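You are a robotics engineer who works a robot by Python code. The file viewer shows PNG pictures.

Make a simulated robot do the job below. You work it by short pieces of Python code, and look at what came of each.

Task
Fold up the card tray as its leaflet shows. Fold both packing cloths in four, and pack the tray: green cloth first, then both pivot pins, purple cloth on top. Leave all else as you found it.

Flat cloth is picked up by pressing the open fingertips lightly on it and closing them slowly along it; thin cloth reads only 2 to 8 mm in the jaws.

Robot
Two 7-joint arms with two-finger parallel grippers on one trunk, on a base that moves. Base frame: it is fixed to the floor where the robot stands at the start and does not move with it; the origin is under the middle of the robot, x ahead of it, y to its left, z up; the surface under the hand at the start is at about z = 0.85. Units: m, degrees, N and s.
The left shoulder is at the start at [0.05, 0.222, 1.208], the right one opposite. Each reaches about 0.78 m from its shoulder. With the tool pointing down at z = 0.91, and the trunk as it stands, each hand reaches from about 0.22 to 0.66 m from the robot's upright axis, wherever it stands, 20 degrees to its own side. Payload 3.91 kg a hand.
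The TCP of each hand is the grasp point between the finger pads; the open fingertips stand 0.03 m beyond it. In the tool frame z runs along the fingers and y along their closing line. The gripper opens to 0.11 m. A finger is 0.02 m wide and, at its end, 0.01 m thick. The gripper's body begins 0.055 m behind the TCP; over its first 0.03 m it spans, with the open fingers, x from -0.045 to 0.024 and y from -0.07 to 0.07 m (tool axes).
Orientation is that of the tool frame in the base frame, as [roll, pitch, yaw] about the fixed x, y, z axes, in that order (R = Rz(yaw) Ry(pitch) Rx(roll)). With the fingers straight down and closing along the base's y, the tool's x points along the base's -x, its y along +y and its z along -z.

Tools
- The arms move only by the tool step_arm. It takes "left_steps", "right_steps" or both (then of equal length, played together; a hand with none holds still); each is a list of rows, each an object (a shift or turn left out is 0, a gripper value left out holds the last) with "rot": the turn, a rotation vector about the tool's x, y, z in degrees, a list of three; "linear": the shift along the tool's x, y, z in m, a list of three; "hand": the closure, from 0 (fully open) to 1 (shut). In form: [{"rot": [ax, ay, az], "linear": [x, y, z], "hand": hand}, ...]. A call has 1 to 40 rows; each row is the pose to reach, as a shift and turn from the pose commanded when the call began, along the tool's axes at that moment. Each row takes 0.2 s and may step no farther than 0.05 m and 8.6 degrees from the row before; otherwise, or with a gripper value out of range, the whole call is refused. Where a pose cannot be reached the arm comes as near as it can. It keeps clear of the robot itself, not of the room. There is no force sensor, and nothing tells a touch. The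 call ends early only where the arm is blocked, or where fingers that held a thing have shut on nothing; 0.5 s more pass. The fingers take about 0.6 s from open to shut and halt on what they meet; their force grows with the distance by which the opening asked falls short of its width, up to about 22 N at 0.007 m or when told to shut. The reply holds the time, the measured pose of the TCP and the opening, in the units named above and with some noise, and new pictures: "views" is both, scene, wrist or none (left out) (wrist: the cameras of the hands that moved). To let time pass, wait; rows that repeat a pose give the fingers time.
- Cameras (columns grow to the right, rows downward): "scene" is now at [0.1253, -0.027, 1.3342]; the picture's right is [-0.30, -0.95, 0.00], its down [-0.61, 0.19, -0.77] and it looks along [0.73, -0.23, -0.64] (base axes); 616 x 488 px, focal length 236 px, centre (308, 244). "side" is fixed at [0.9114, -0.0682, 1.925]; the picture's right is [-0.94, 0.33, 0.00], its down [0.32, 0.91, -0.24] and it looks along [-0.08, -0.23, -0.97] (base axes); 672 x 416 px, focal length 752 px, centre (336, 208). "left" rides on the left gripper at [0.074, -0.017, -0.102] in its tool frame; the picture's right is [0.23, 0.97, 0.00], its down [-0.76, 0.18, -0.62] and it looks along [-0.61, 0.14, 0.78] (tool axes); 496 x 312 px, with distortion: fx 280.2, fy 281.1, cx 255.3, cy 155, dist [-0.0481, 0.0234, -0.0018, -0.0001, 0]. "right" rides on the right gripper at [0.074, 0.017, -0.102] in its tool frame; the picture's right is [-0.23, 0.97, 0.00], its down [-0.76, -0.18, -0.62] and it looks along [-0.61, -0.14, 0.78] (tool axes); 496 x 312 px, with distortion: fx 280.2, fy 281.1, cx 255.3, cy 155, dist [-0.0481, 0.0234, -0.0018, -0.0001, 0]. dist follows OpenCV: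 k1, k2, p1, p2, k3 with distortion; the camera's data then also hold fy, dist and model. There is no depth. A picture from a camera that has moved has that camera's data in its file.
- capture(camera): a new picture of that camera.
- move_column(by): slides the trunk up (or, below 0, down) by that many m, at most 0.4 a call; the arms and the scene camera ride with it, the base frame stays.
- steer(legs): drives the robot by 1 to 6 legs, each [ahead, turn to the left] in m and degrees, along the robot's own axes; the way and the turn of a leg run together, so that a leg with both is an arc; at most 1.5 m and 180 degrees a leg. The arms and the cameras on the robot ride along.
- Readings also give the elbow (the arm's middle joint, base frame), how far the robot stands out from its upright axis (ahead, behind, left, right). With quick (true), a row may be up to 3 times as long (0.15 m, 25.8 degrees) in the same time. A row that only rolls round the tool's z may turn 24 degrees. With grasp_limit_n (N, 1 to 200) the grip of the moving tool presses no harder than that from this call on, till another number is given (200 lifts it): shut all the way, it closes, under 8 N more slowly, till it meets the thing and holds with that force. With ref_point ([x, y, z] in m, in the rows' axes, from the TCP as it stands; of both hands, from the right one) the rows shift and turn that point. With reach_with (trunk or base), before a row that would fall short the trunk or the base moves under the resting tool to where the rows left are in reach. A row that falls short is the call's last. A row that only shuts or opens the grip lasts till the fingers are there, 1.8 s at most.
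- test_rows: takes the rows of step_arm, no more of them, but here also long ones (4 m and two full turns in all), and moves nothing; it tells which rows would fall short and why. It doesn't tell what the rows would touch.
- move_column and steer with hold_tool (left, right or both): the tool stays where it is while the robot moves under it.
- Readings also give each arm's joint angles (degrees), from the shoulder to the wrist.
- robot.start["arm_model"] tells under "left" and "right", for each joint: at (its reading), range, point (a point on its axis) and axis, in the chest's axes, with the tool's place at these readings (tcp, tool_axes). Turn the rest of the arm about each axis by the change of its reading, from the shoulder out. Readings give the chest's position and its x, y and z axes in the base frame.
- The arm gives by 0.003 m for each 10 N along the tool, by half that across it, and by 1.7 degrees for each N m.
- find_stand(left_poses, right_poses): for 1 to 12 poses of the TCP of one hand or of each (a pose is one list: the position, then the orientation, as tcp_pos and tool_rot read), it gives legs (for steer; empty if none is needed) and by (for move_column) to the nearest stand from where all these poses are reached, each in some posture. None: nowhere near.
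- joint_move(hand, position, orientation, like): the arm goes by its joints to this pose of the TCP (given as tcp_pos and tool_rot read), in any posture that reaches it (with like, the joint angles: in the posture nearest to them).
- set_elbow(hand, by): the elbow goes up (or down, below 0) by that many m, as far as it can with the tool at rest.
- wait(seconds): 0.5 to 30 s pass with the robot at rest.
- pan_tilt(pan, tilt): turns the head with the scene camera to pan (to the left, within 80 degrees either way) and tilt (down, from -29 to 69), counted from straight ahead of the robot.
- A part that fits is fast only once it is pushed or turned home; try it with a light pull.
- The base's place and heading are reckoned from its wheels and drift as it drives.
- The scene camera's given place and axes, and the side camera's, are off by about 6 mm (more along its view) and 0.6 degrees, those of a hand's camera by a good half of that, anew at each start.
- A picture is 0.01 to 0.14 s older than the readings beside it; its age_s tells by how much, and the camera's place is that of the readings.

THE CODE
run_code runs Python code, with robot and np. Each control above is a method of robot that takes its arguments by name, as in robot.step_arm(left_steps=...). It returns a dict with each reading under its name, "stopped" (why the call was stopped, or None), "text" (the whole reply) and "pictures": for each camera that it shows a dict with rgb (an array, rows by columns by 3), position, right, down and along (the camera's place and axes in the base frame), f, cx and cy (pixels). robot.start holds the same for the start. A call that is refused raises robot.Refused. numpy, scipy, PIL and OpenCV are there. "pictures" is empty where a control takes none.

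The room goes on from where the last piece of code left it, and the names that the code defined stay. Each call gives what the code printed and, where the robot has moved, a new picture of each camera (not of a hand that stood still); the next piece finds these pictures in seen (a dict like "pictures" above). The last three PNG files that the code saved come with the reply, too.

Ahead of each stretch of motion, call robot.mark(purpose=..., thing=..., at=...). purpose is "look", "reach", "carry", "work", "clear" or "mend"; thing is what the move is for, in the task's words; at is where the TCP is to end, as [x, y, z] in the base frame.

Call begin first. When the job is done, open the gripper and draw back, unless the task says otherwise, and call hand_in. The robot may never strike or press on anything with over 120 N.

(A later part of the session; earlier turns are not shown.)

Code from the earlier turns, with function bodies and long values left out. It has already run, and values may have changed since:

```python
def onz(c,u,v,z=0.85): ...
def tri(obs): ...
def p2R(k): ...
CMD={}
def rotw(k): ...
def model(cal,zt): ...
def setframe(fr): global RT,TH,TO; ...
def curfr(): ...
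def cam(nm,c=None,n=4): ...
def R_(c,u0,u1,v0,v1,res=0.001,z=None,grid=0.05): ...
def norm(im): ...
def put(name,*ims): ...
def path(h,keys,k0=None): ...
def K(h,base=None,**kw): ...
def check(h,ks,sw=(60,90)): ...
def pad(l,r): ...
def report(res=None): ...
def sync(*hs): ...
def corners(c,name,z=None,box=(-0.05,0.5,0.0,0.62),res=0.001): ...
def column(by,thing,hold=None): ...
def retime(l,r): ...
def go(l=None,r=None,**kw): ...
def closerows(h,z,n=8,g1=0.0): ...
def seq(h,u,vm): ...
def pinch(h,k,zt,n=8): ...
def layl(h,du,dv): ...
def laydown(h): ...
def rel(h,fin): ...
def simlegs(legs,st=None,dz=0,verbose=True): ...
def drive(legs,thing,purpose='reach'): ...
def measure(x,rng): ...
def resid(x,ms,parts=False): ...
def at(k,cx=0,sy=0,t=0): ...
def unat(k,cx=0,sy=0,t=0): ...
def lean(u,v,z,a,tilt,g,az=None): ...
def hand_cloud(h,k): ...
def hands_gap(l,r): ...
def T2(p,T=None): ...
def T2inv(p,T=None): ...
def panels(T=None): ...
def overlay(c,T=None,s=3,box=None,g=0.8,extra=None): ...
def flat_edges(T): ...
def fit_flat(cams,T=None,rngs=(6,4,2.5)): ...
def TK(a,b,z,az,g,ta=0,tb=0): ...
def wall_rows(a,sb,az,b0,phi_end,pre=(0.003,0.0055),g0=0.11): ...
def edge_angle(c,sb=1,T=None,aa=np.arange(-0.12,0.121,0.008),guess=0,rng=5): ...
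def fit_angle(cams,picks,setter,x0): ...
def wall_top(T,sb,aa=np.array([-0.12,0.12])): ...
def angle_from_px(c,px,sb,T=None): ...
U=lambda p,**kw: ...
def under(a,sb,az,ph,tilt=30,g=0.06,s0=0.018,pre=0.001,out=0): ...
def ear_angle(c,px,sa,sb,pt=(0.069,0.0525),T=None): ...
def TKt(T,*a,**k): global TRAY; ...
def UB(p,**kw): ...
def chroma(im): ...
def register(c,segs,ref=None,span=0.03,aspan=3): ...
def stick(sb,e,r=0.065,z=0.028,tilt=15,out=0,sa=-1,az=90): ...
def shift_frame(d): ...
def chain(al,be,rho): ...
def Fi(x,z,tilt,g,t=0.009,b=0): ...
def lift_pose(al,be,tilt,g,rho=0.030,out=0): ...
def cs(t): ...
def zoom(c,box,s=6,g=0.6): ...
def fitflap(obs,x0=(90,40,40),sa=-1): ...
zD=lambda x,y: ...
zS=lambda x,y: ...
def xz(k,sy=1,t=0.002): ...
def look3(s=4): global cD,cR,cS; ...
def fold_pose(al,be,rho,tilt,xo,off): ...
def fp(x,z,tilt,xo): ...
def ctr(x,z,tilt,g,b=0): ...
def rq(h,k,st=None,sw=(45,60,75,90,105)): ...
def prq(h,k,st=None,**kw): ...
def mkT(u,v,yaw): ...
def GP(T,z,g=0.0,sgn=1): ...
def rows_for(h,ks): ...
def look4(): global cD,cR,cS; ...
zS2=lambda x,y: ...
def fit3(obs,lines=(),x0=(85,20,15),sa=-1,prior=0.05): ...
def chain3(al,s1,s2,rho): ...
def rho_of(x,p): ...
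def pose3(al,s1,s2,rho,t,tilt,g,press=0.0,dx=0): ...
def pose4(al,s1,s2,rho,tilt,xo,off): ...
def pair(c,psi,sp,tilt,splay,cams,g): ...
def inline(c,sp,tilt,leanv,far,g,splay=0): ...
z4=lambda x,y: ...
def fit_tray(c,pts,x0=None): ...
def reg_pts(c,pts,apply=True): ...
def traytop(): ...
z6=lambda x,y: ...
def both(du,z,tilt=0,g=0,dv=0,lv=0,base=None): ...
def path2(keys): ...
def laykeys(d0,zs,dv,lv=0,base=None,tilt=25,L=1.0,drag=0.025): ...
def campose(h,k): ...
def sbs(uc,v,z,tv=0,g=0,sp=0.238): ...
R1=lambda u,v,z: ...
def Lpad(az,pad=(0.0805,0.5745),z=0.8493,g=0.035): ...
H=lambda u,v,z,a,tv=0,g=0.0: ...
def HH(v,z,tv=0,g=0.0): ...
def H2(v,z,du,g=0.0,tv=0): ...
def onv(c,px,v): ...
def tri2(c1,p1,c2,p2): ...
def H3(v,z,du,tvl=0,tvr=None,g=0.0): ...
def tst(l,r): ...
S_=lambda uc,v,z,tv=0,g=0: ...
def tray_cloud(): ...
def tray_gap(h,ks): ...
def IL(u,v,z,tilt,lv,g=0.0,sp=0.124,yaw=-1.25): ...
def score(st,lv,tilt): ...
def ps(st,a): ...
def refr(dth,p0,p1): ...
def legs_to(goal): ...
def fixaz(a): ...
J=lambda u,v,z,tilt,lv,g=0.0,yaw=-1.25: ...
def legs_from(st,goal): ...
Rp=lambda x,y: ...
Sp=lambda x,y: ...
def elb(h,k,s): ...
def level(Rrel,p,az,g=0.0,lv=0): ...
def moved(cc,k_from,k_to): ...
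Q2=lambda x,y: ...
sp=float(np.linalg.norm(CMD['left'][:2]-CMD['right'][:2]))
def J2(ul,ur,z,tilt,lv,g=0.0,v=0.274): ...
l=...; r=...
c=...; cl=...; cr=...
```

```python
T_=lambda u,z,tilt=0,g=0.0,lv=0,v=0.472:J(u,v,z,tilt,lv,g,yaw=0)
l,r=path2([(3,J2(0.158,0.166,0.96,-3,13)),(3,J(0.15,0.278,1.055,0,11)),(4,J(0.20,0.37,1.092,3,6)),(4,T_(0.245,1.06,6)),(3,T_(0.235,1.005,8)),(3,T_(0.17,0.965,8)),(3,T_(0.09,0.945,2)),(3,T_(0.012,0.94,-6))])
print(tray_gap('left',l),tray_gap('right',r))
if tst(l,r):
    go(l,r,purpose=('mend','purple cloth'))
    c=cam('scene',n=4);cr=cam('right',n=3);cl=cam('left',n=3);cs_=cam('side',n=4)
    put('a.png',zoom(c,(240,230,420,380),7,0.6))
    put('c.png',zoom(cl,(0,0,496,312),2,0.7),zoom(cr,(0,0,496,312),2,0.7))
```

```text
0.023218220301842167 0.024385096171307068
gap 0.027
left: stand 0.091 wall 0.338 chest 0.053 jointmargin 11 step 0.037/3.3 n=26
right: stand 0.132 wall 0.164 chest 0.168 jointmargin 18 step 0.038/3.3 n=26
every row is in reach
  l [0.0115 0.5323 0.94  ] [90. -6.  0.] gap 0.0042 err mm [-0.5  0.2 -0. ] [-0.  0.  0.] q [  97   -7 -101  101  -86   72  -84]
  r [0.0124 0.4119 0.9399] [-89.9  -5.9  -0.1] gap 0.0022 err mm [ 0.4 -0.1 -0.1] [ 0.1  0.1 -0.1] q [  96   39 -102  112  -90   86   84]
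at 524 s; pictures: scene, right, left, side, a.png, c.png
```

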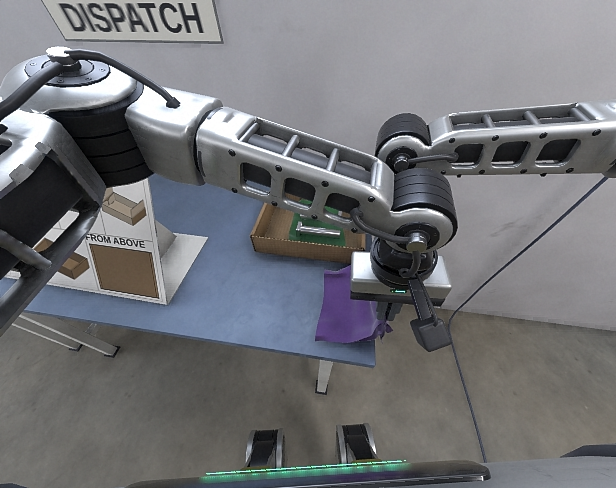

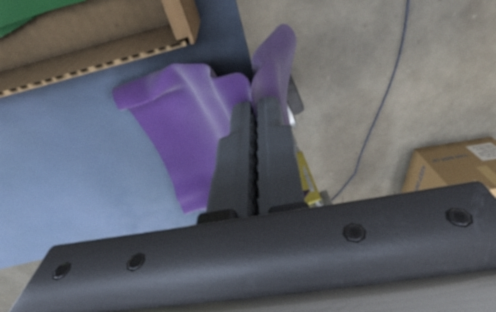

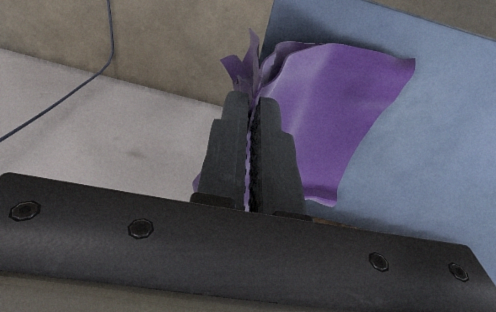

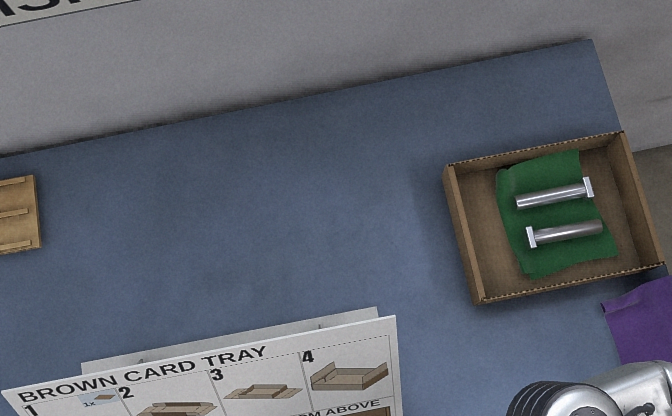

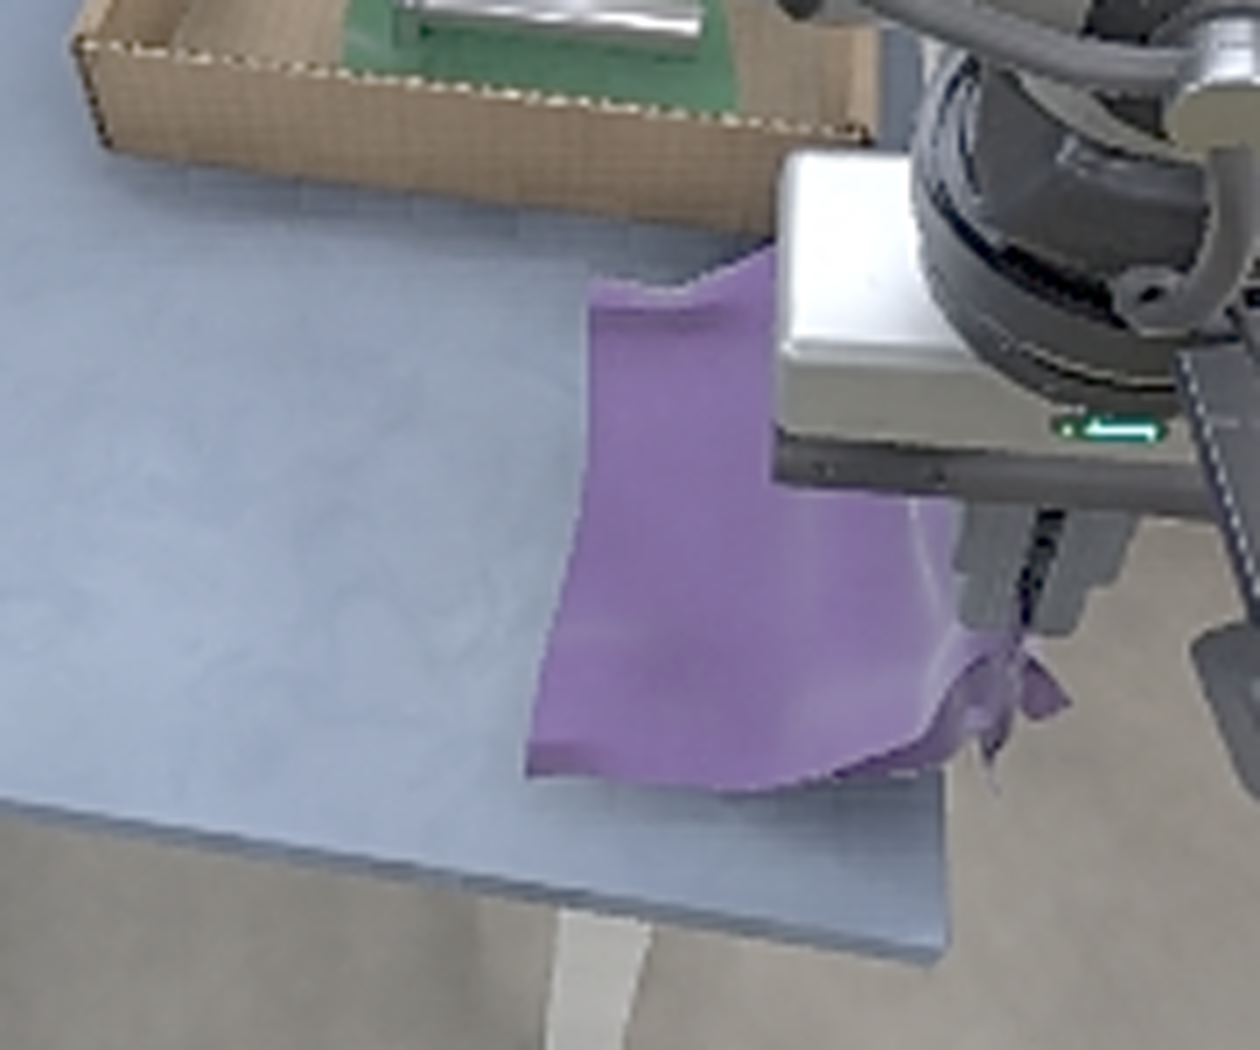

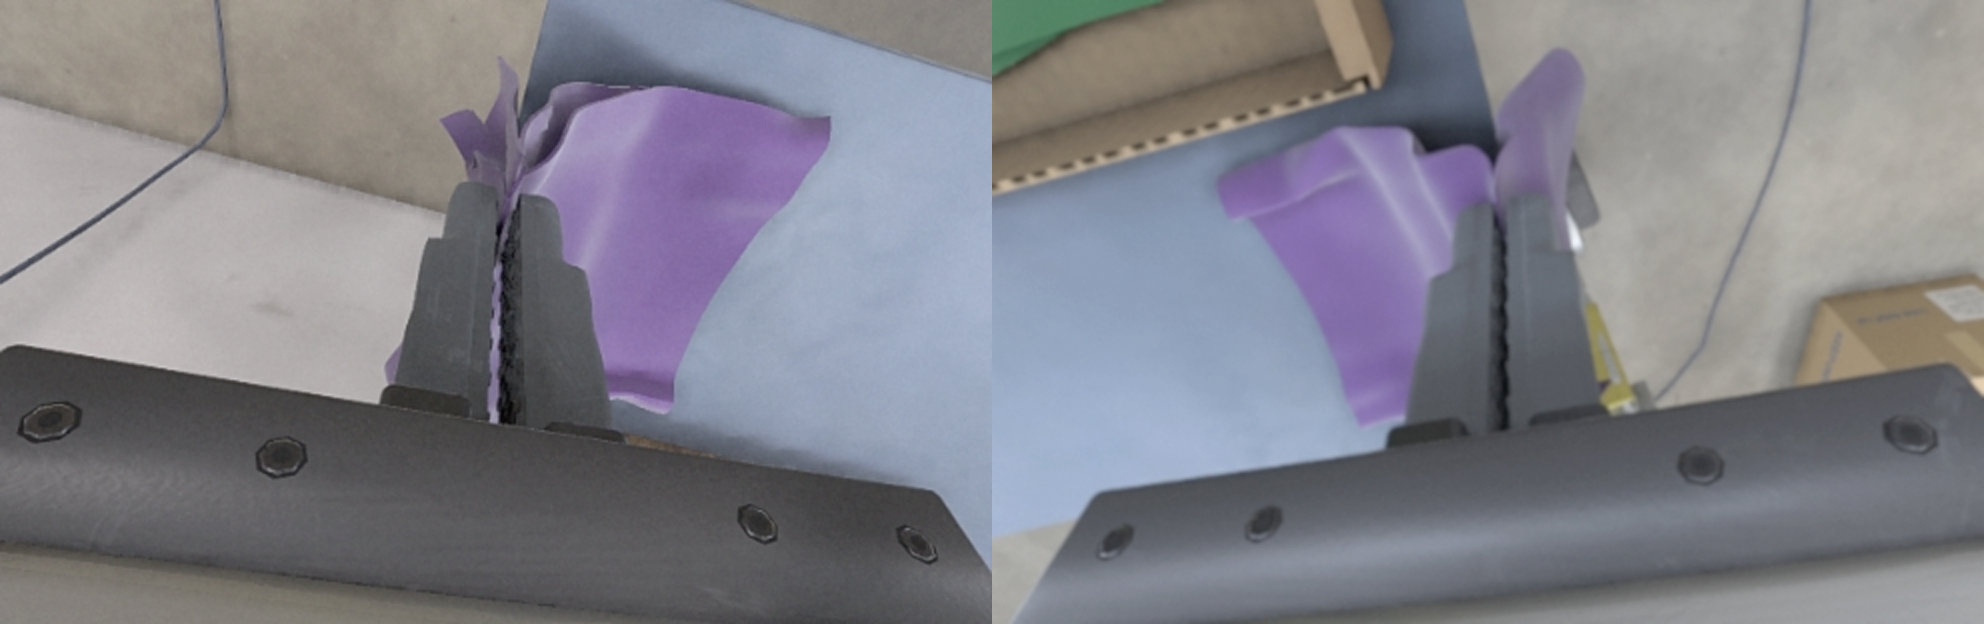

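```python
print(CMD, sp)
c1=cam('scene'); c2=cam('side'); c3=cam('left'); c4=cam('right')
put('a.png',zoom(c1,(240,200,440,400),4,20))
put('b.png',c3['rgb'],c4['rgb'])
put('c.png',R_(c2,-0.1,0.4,0.14,0.62,0.0005,0.86,0.02))
```

```text
{'left': array([ 0.012,  0.532,  0.94 , 90.   , -6.   ,  0.   ,  0.   ]), 'right': array([  0.012,   0.412,   0.94 , -90.   ,  -6.   ,   0.   ,   0.   ])} 0.12009596163068936
at 524 s; pictures: a.png, b.png, c.png
```

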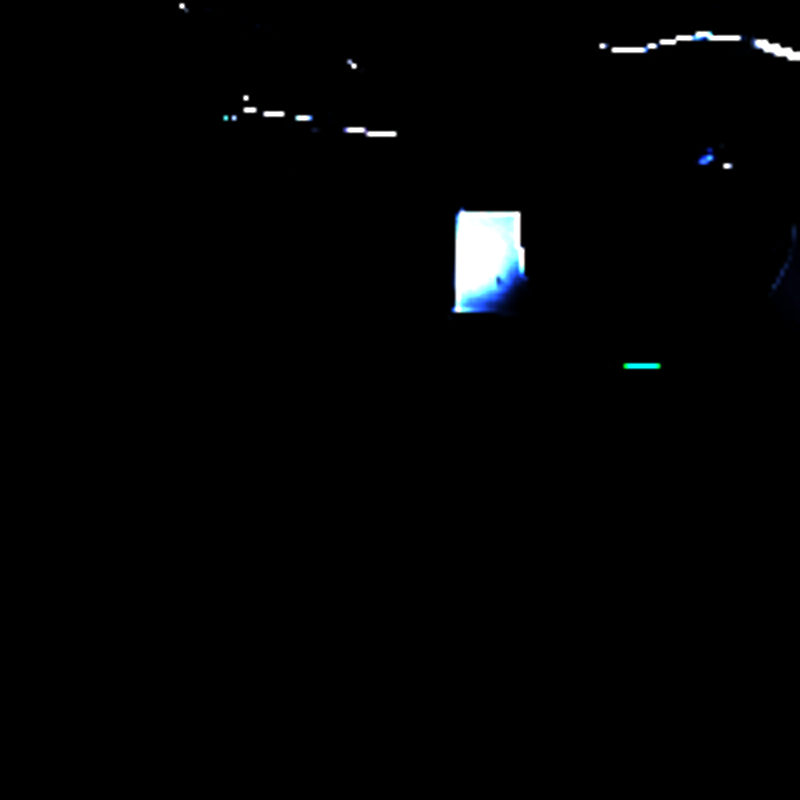

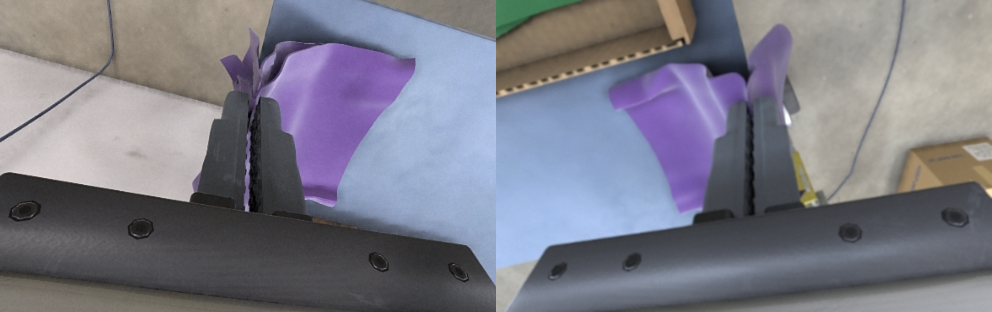

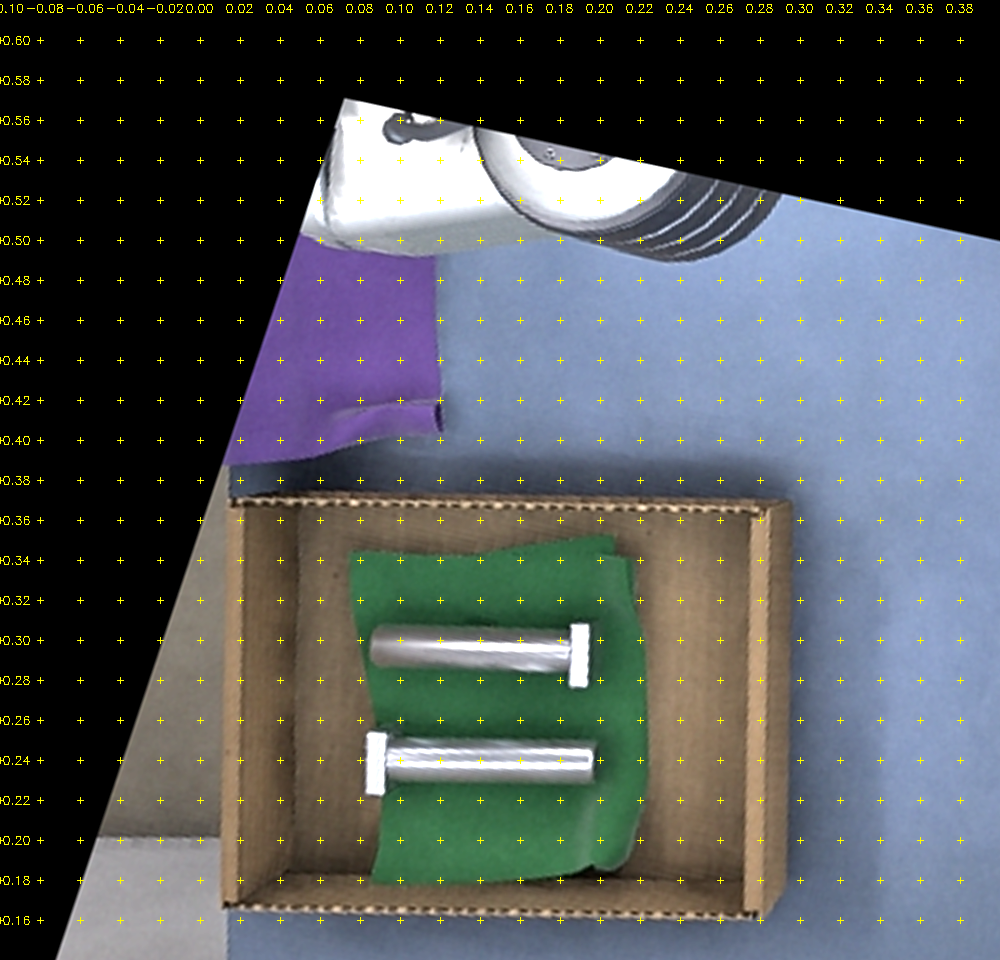

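```python
put('a.png',zoom(c1,(220,200,440,420),4,0.6))
put('b.png',zoom(c3,(150,0,450,230),3,0.8),zoom(c4,(80,0,380,230),3,0.8))
```

```text
at 524 s; pictures: a.png, b.png
```

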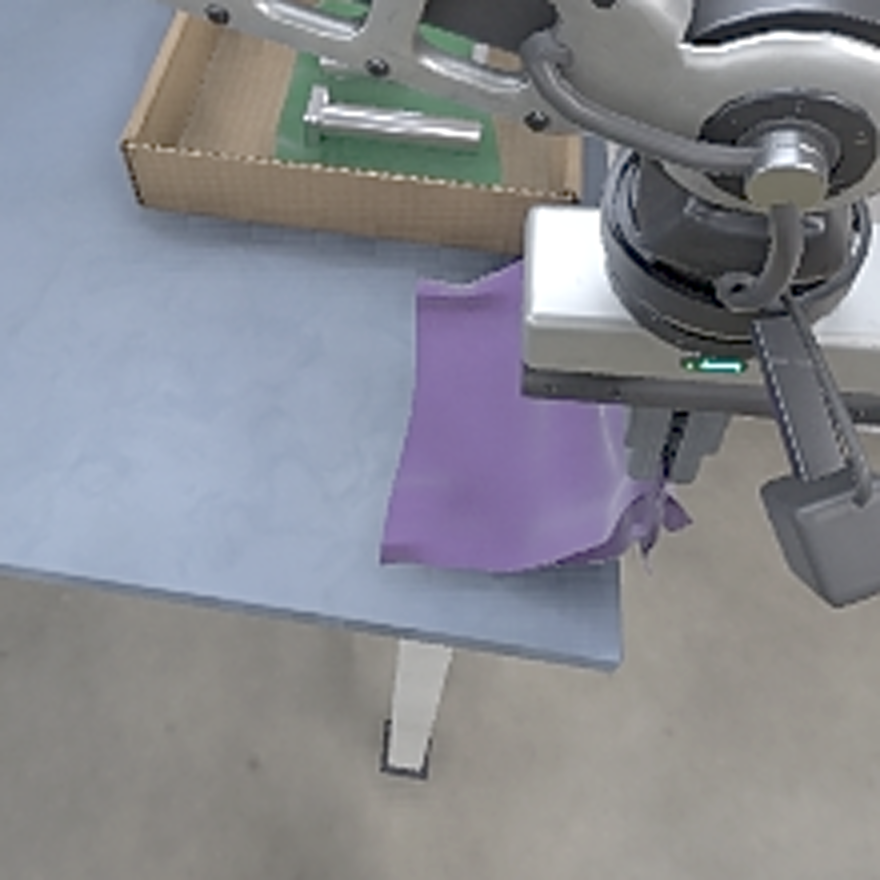

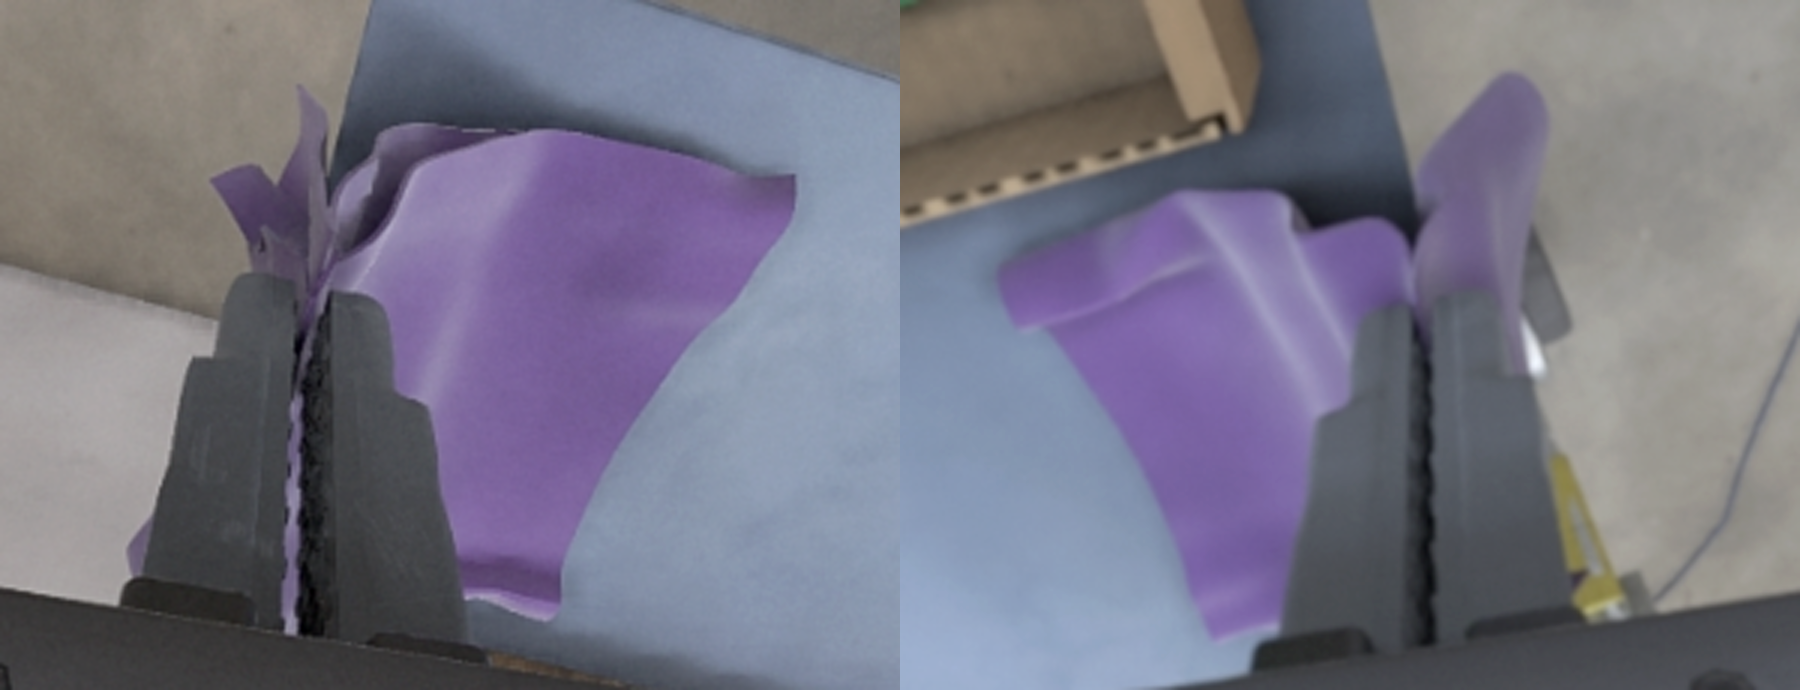

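```python
l,r=path2([(3,T_(-0.012,0.895,-2)),(3,T_(-0.012,0.862,3)),(5,T_(0.04,0.858,4))])
if tst(l,r):
    go(l,r,purpose=('mend','purple cloth'))
    c1=cam('scene'); c2=cam('side'); c3=cam('left'); c4=cam('right')
    put('a.png',zoom(c1,(220,220,440,400),4,0.6))
    put('b.png',zoom(c3,(100,0,496,260),2.2,0.8),zoom(c4,(20,0,416,260),2.2,0.8))
```

```text
gap 0.03
left: stand 0.123 wall 0.492 chest 0.044 jointmargin 7 step 0.022/2.0 n=11
right: stand 0.319 wall 0.329 chest 0.181 jointmargin 23 step 0.022/2.0 n=11
every row is in reach
  l [0.0398 0.5323 0.8576] [90.   4.  -0.1] gap 0.0042 err mm [-0.2  0.3 -0.4] [-0.  -0.  -0.1] q [  91  -12 -113   96  -91   71  -84]
  r [0.0403 0.4119 0.8584] [-90.    3.8   0.2] gap 0.0022 err mm [ 0.3 -0.1  0.4] [-0.  -0.2  0.2] q [  84   39 -105  109 -100   70   83]
at 527 s; pictures: scene, right, left, side, a.png, b.png
```

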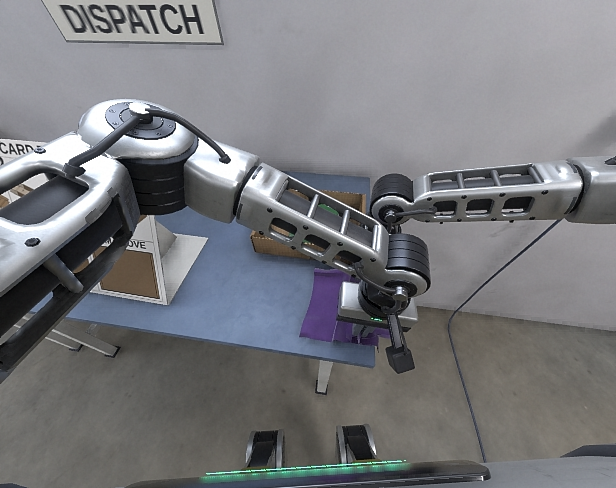

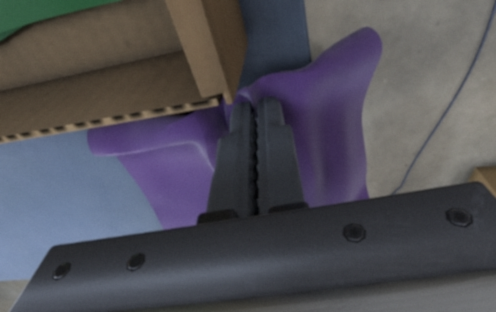

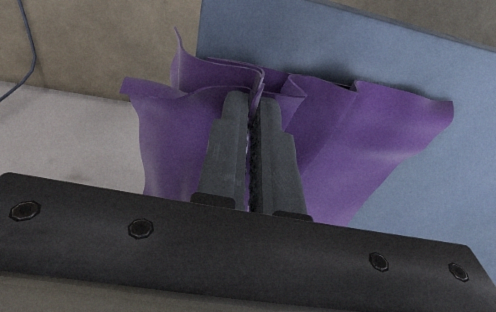

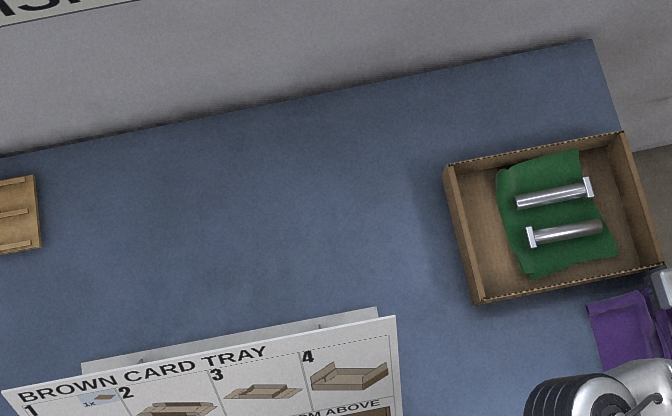

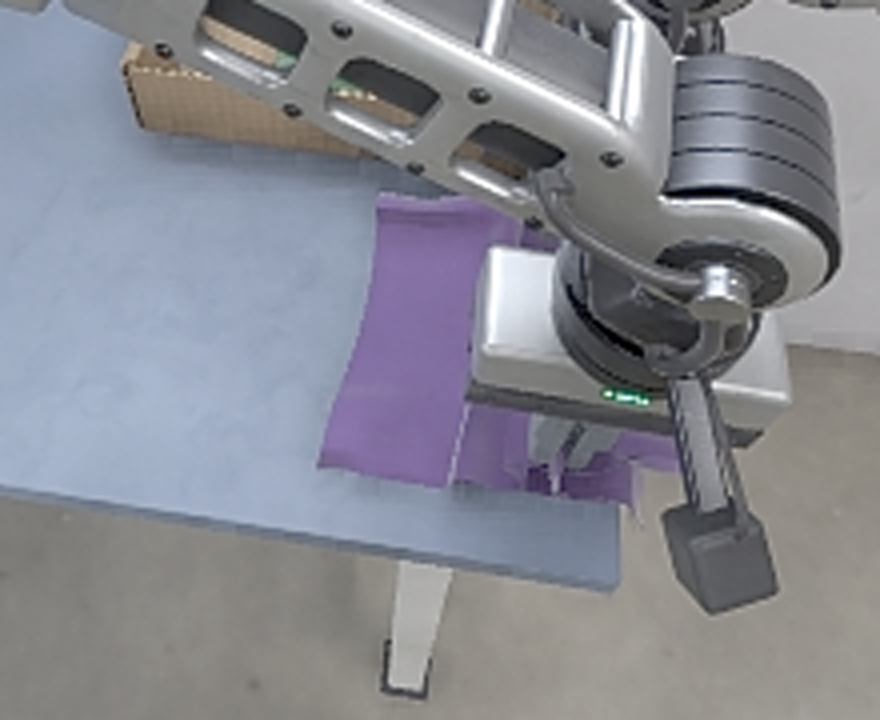

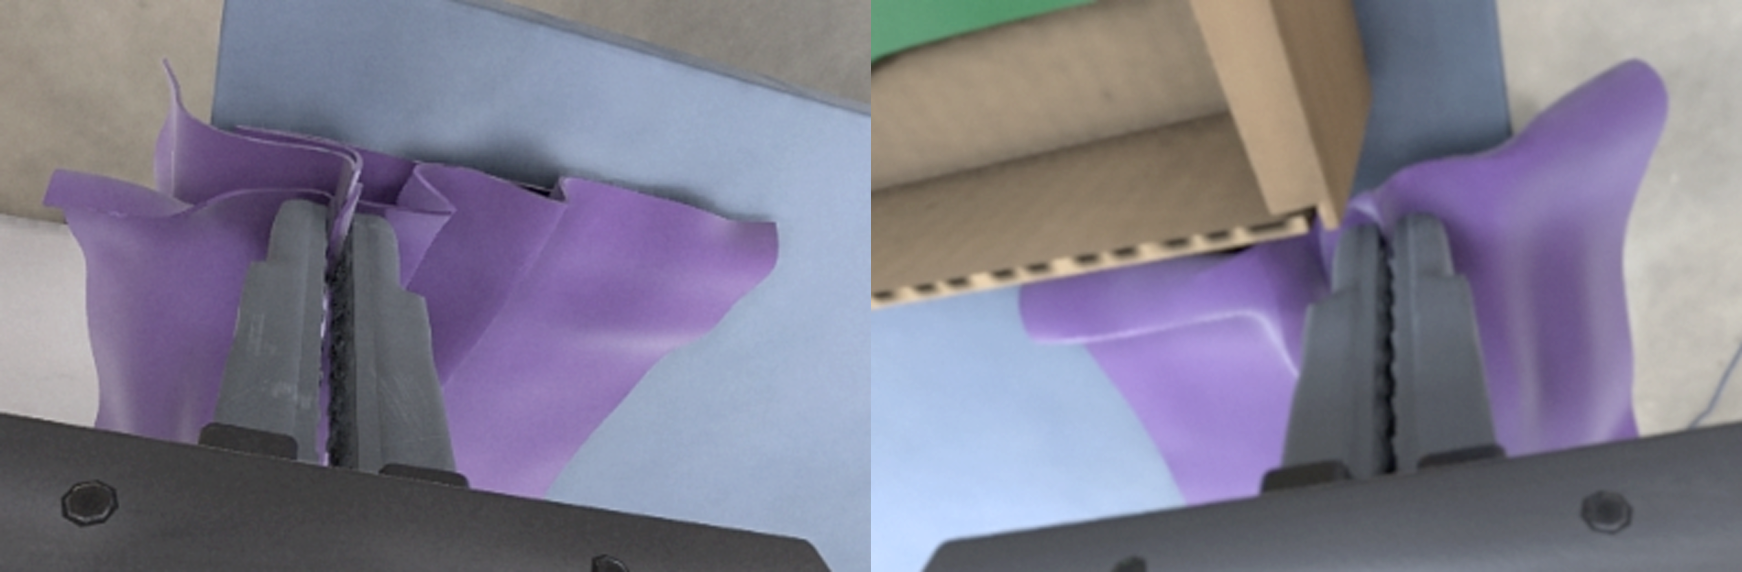

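```python
put('a.png',R_(c1,-0.06,0.3,0.34,0.62,0.0005,0.853,0.02),R_(c2,-0.06,0.3,0.34,0.62,0.0005,0.853,0.02))
put('b.png',R_(c3,-0.06,0.3,0.34,0.62,0.0005,0.853,0.02),R_(c4,-0.06,0.3,0.34,0.62,0.0005,0.853,0.02))
```

```text
at 527 s; pictures: a.png, b.png
```

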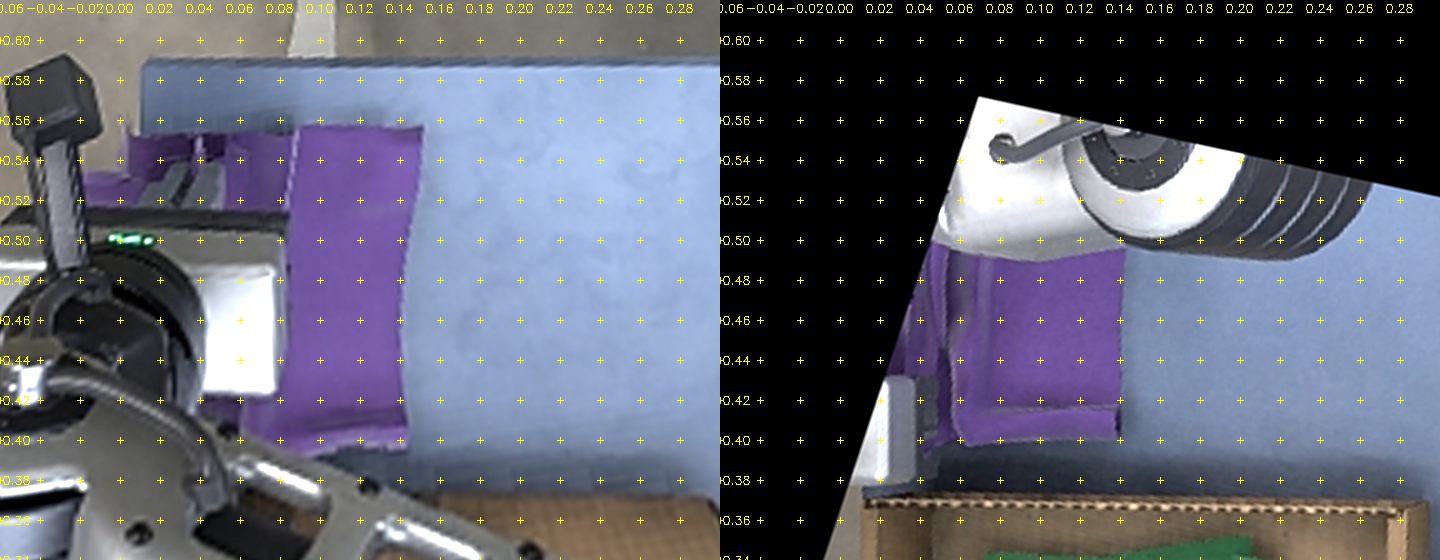

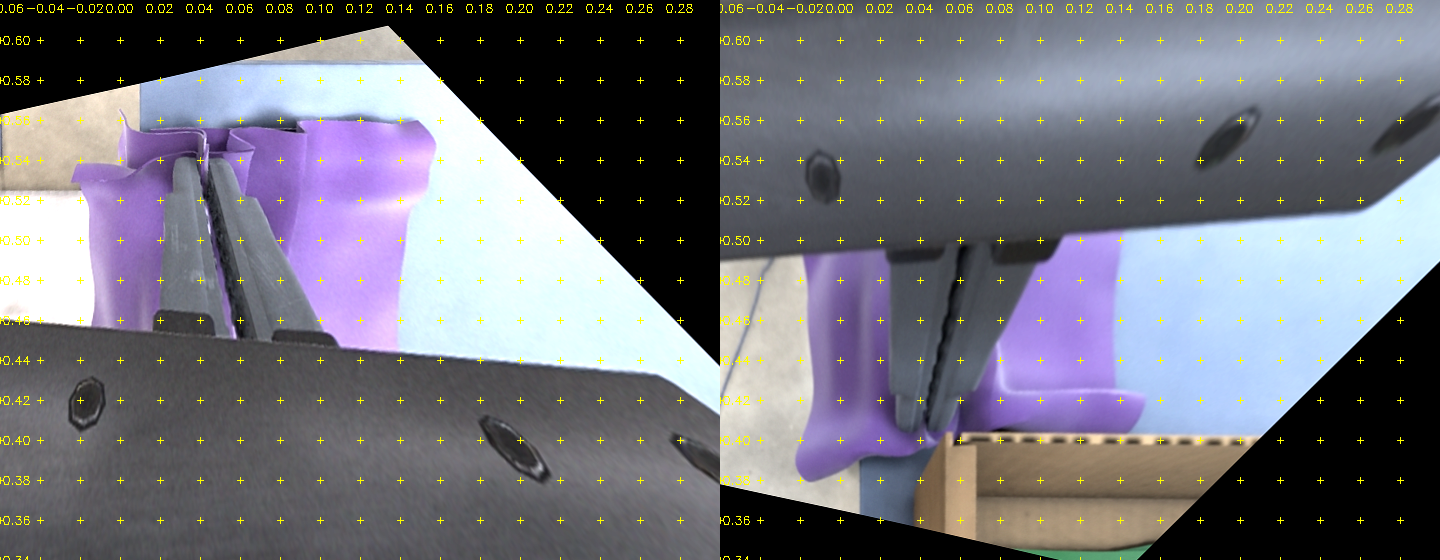

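```python
print(p2R(H(0,0,0,90,5))[:,2], p2R(H(0,0,0,-90,5))[:,2])
sgn=np.sign(p2R(H(0,0,0,90,5))[1,2])   # tv>0 => fingers point sgn*v
def P2(u,z,g,vl=0.541,vr=0.433,tl=0,ul=None):
    return (np.array([u if ul is None else ul,vl,z,90,tl,-4*sgn,g]),np.array([u,vr,z,-90,tl,4*sgn,g]))
l,r=path2([(2,T_(0.04,0.860,3,0.028)),(2,T_(0.045,0.895,1,0.03)),(3,P2(0.112,0.892,0.018,ul=0.118)),(2,P2(0.121,0.872,0.014,ul=0.127))])
if tst(l,r):
    go(l,r,purpose=('mend','purple cloth'))
    c1=cam('scene'); c2=cam('side'); c3=cam('left'); c4=cam('right')
    put('a.png',zoom(c1,(220,220,440,400),4,0.6))
    put('b.png',R_(c3,-0.06,0.3,0.34,0.62,0.0005,0.853,0.02),R_(c4,-0.06,0.3,0.34,0.62,0.0005,0.853,0.02))
```

```text
[ 0.      0.0872 -0.9962] [ 0.      0.0872 -0.9962]
gap 0.03
left: stand 0.092 wall 0.494 chest 0.053 jointmargin 15 step 0.033/2.0 n=9
right: stand 0.229 wall 0.329 chest 0.176 jointmargin 32 step 0.031/2.0 n=9
every row is in reach
  l [0.1268 0.5417 0.8715] [89.8 -0.2 -4. ] gap 0.0138 err mm [-0.2  0.7 -0.5] [-0.2 -0.2  0. ] q [  96    7 -116  118 -100   66  -79]
  r [0.1213 0.4332 0.8717] [-90.   -0.1   4.1] gap 0.015 err mm [ 0.3  0.2 -0.3] [-0.  -0.1  0.1] q [  85   22 -103   99  -92   76   89]
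at 529 s; pictures: scene, right, left, side, a.png, b.png
```

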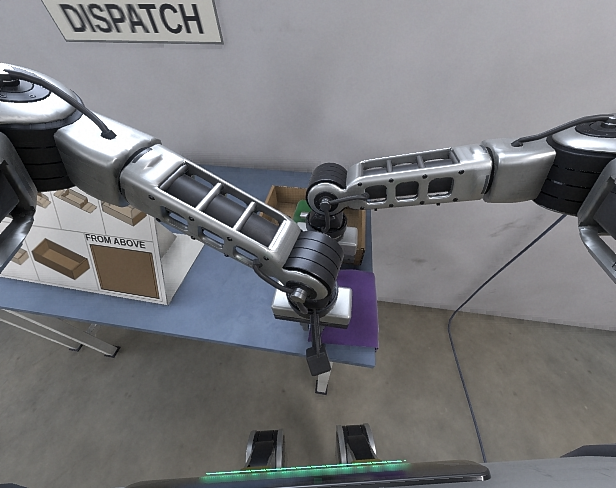

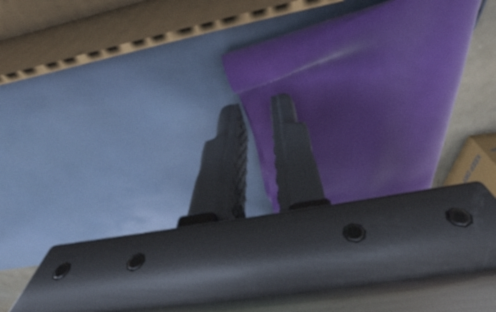

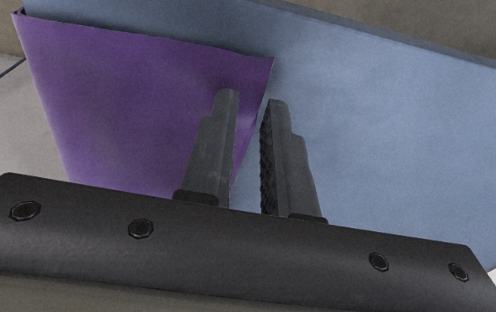

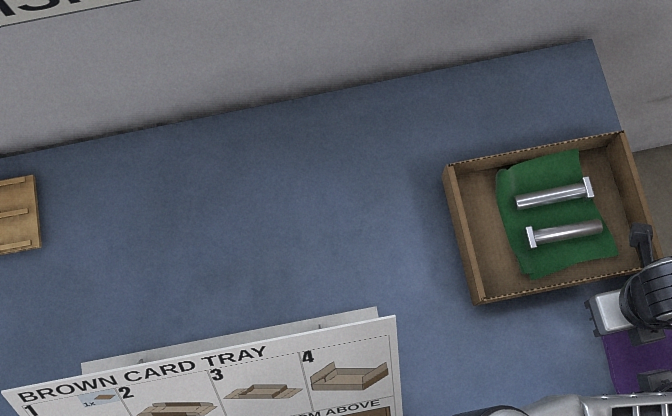

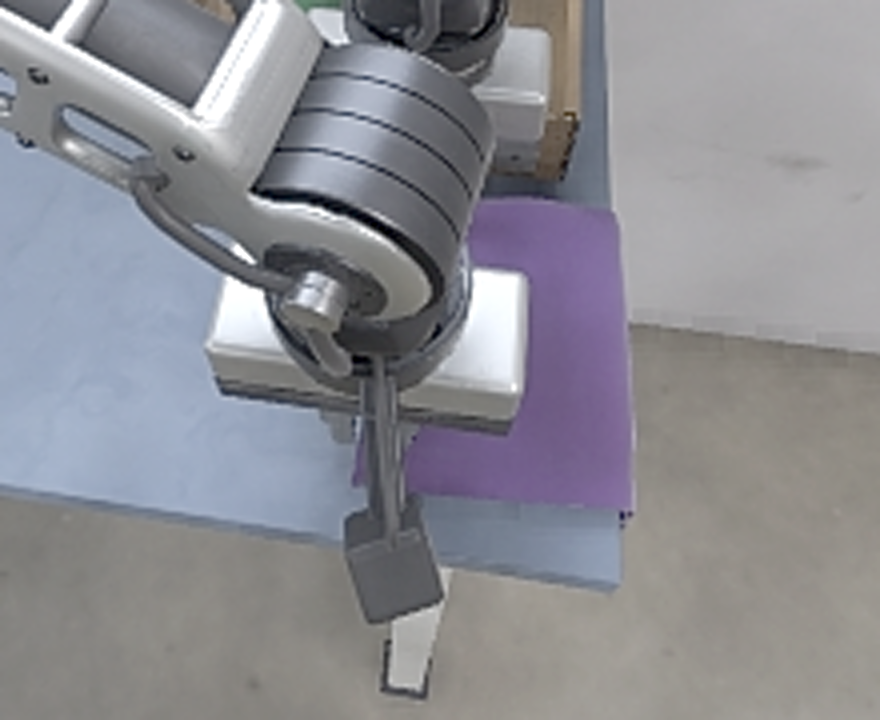

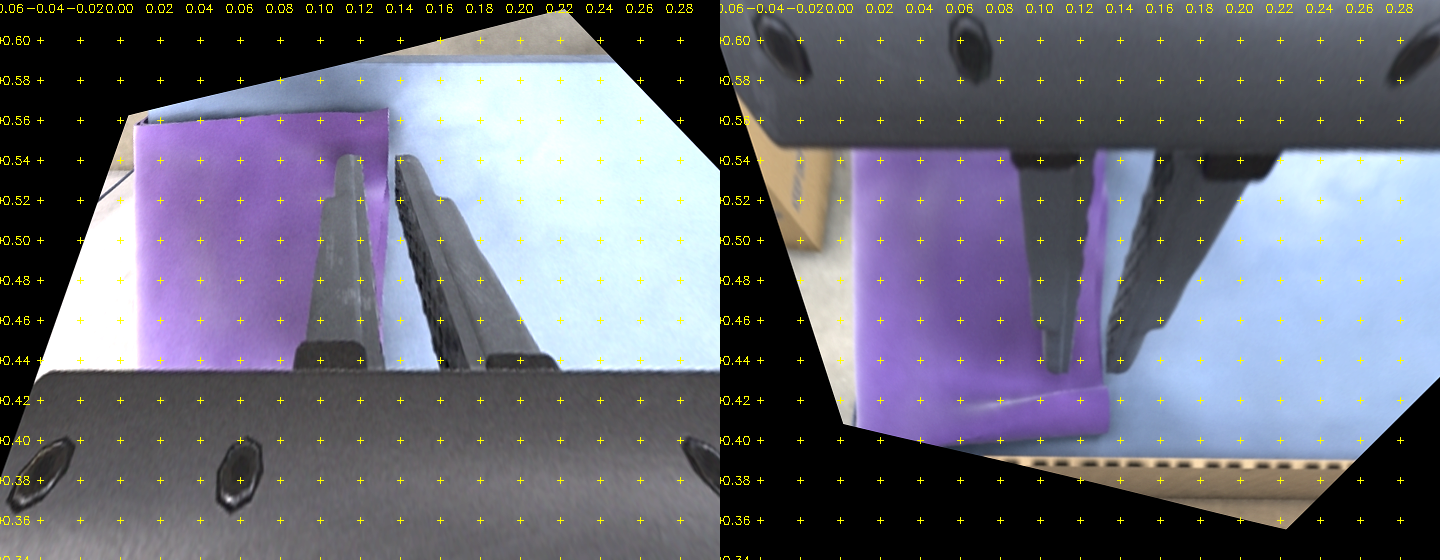

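```python
l,r=path2([(2,P2(0.106,0.8565,0.014,ul=0.108)),(1,P2(0.106,0.8507,0.014,ul=0.108)),(1,P2(0.107,0.8507,0.014,ul=0.109)),(4,P2(0.16,0.8507,0.014,ul=0.162))])
go(l,r,purpose=('mend','purple cloth'))
c1=cam('scene'); c2=cam('side'); c3=cam('left'); c4=cam('right')
put('a.png',zoom(c1,(220,220,440,400),4,0.6))
put('b.png',R_(c3,-0.06,0.3,0.34,0.62,0.0005,0.853,0.02),R_(c4,-0.06,0.3,0.34,0.62,0.0005,0.853,0.02))
```

```text
l [0.1598 0.5412 0.8532] [89.8 -0.4 -4.1] gap 0.0134 err mm [-2.2  0.2  2.5] [-0.2 -0.4 -0.1] q [  95   12 -120  120 -105   63  -81]
  r [0.16   0.433  0.8526] [-89.9   0.1   3.8] gap 0.0144 err mm [-0.  -0.   1.9] [ 0.1  0.1 -0.2] q [  82   14 -103   91  -94   75   89]
at 532 s; pictures: scene, right, left, side, a.png, b.png
```

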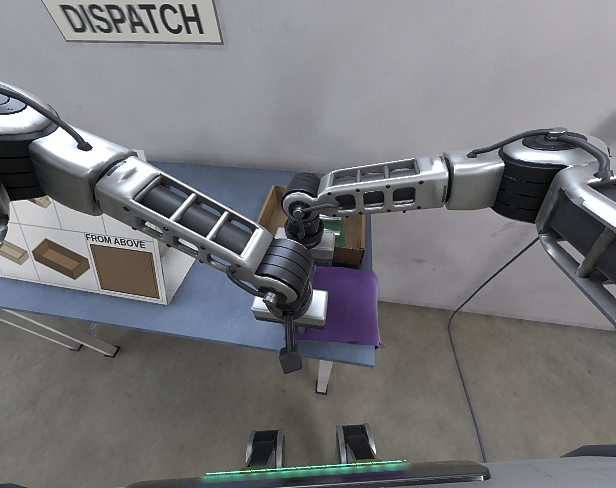

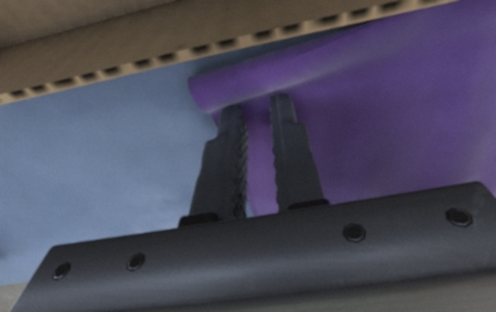

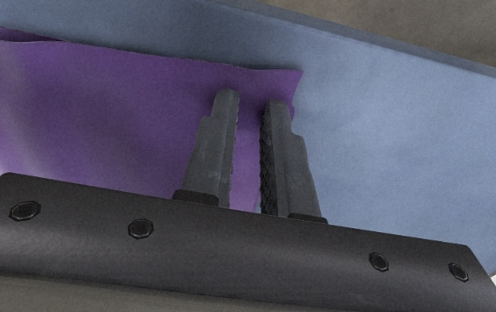

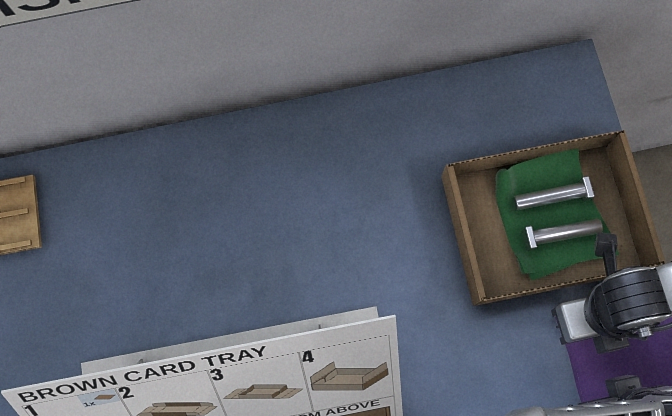

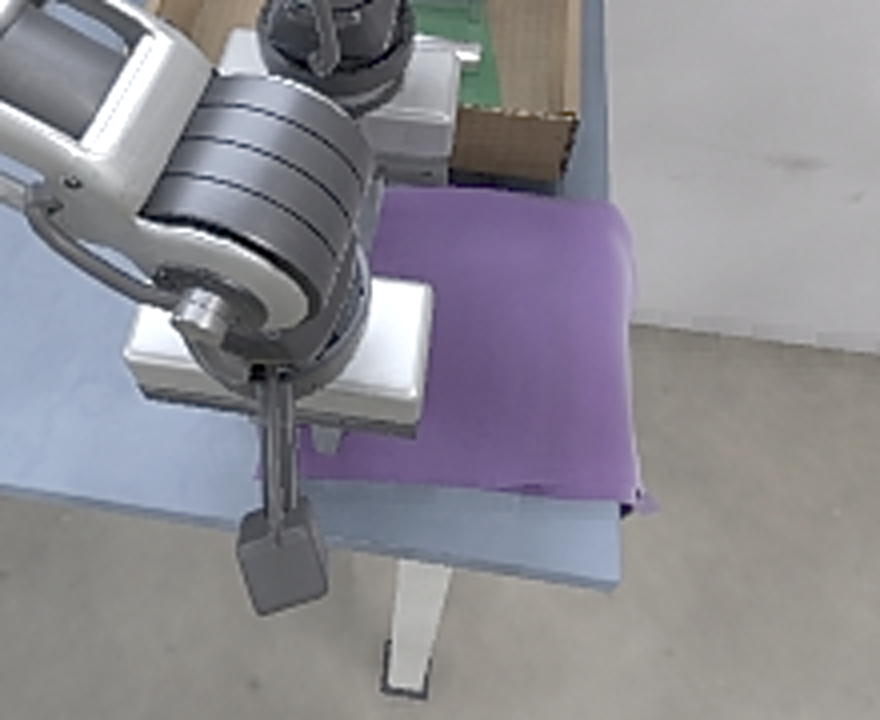

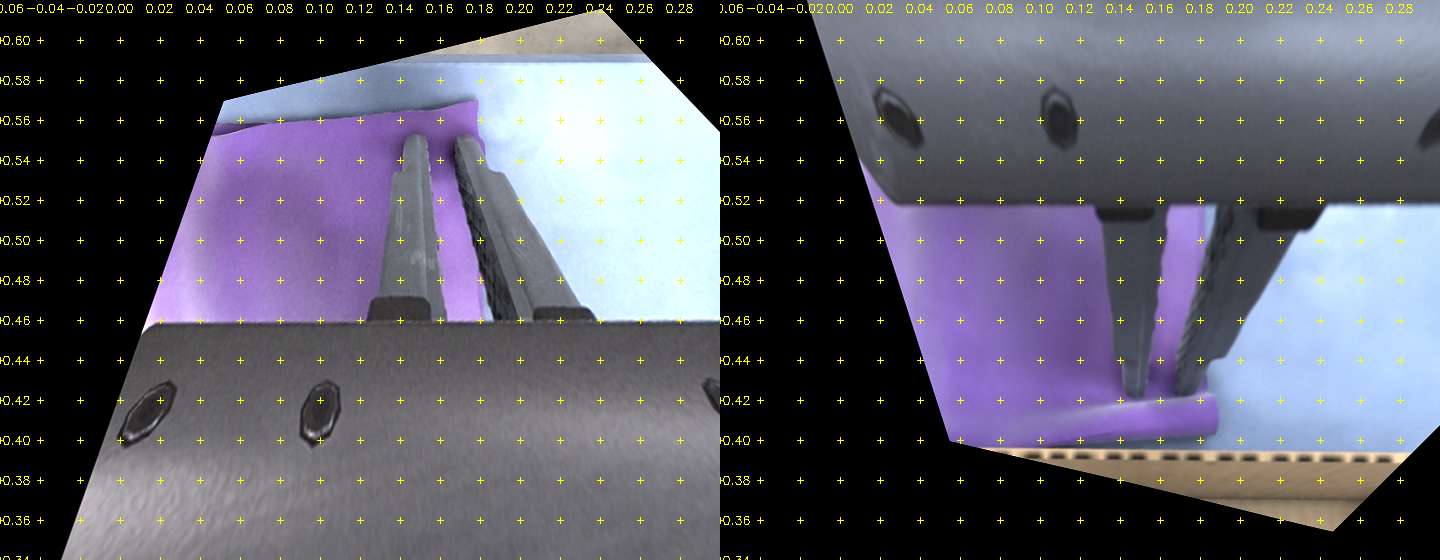

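```python
l,r=path2([(8,P2(0.262,0.8513,0.014,ul=0.264))])
if tst(l,r):
    go(l,r,purpose=('mend','purple cloth'))
    c1=cam('scene'); c2=cam('side'); c3=cam('left'); c4=cam('right')
    put('a.png',zoom(c1,(220,220,440,400),4,0.6))
    put('b.png',R_(c1,-0.04,0.32,0.34,0.62,0.0005,0.853,0.02),R_(c2,-0.04,0.32,0.34,0.62,0.0005,0.853,0.02))
    put('c.png',R_(c3,-0.04,0.32,0.34,0.62,0.0005,0.853,0.02),R_(c4,-0.04,0.32,0.34,0.62,0.0005,0.853,0.02))
```

```text
gap 0.03
left: stand 0.105 wall 0.531 chest 0.063 jointmargin 17 step 0.019/0.0 n=8
right: stand 0.090 wall 0.340 chest 0.141 jointmargin 17 step 0.019/0.0 n=8
every row is in reach
  l [0.2621 0.5411 0.8533] [89.8 -0.2 -4.1] gap 0.0134 err mm [-1.9  0.1  2. ] [-0.2 -0.2 -0.1] q [  99   33 -127  128 -108   60  -93]
  r [0.2622 0.4331 0.8528] [-89.9  -0.    3.9] gap 0.0141 err mm [0.2 0.1 1.5] [ 0.1 -0.  -0.1] q [  80   -6 -100   66  -91   78   84]
at 535 s; pictures: scene, right, left, side, a.png, b.png, c.png
```

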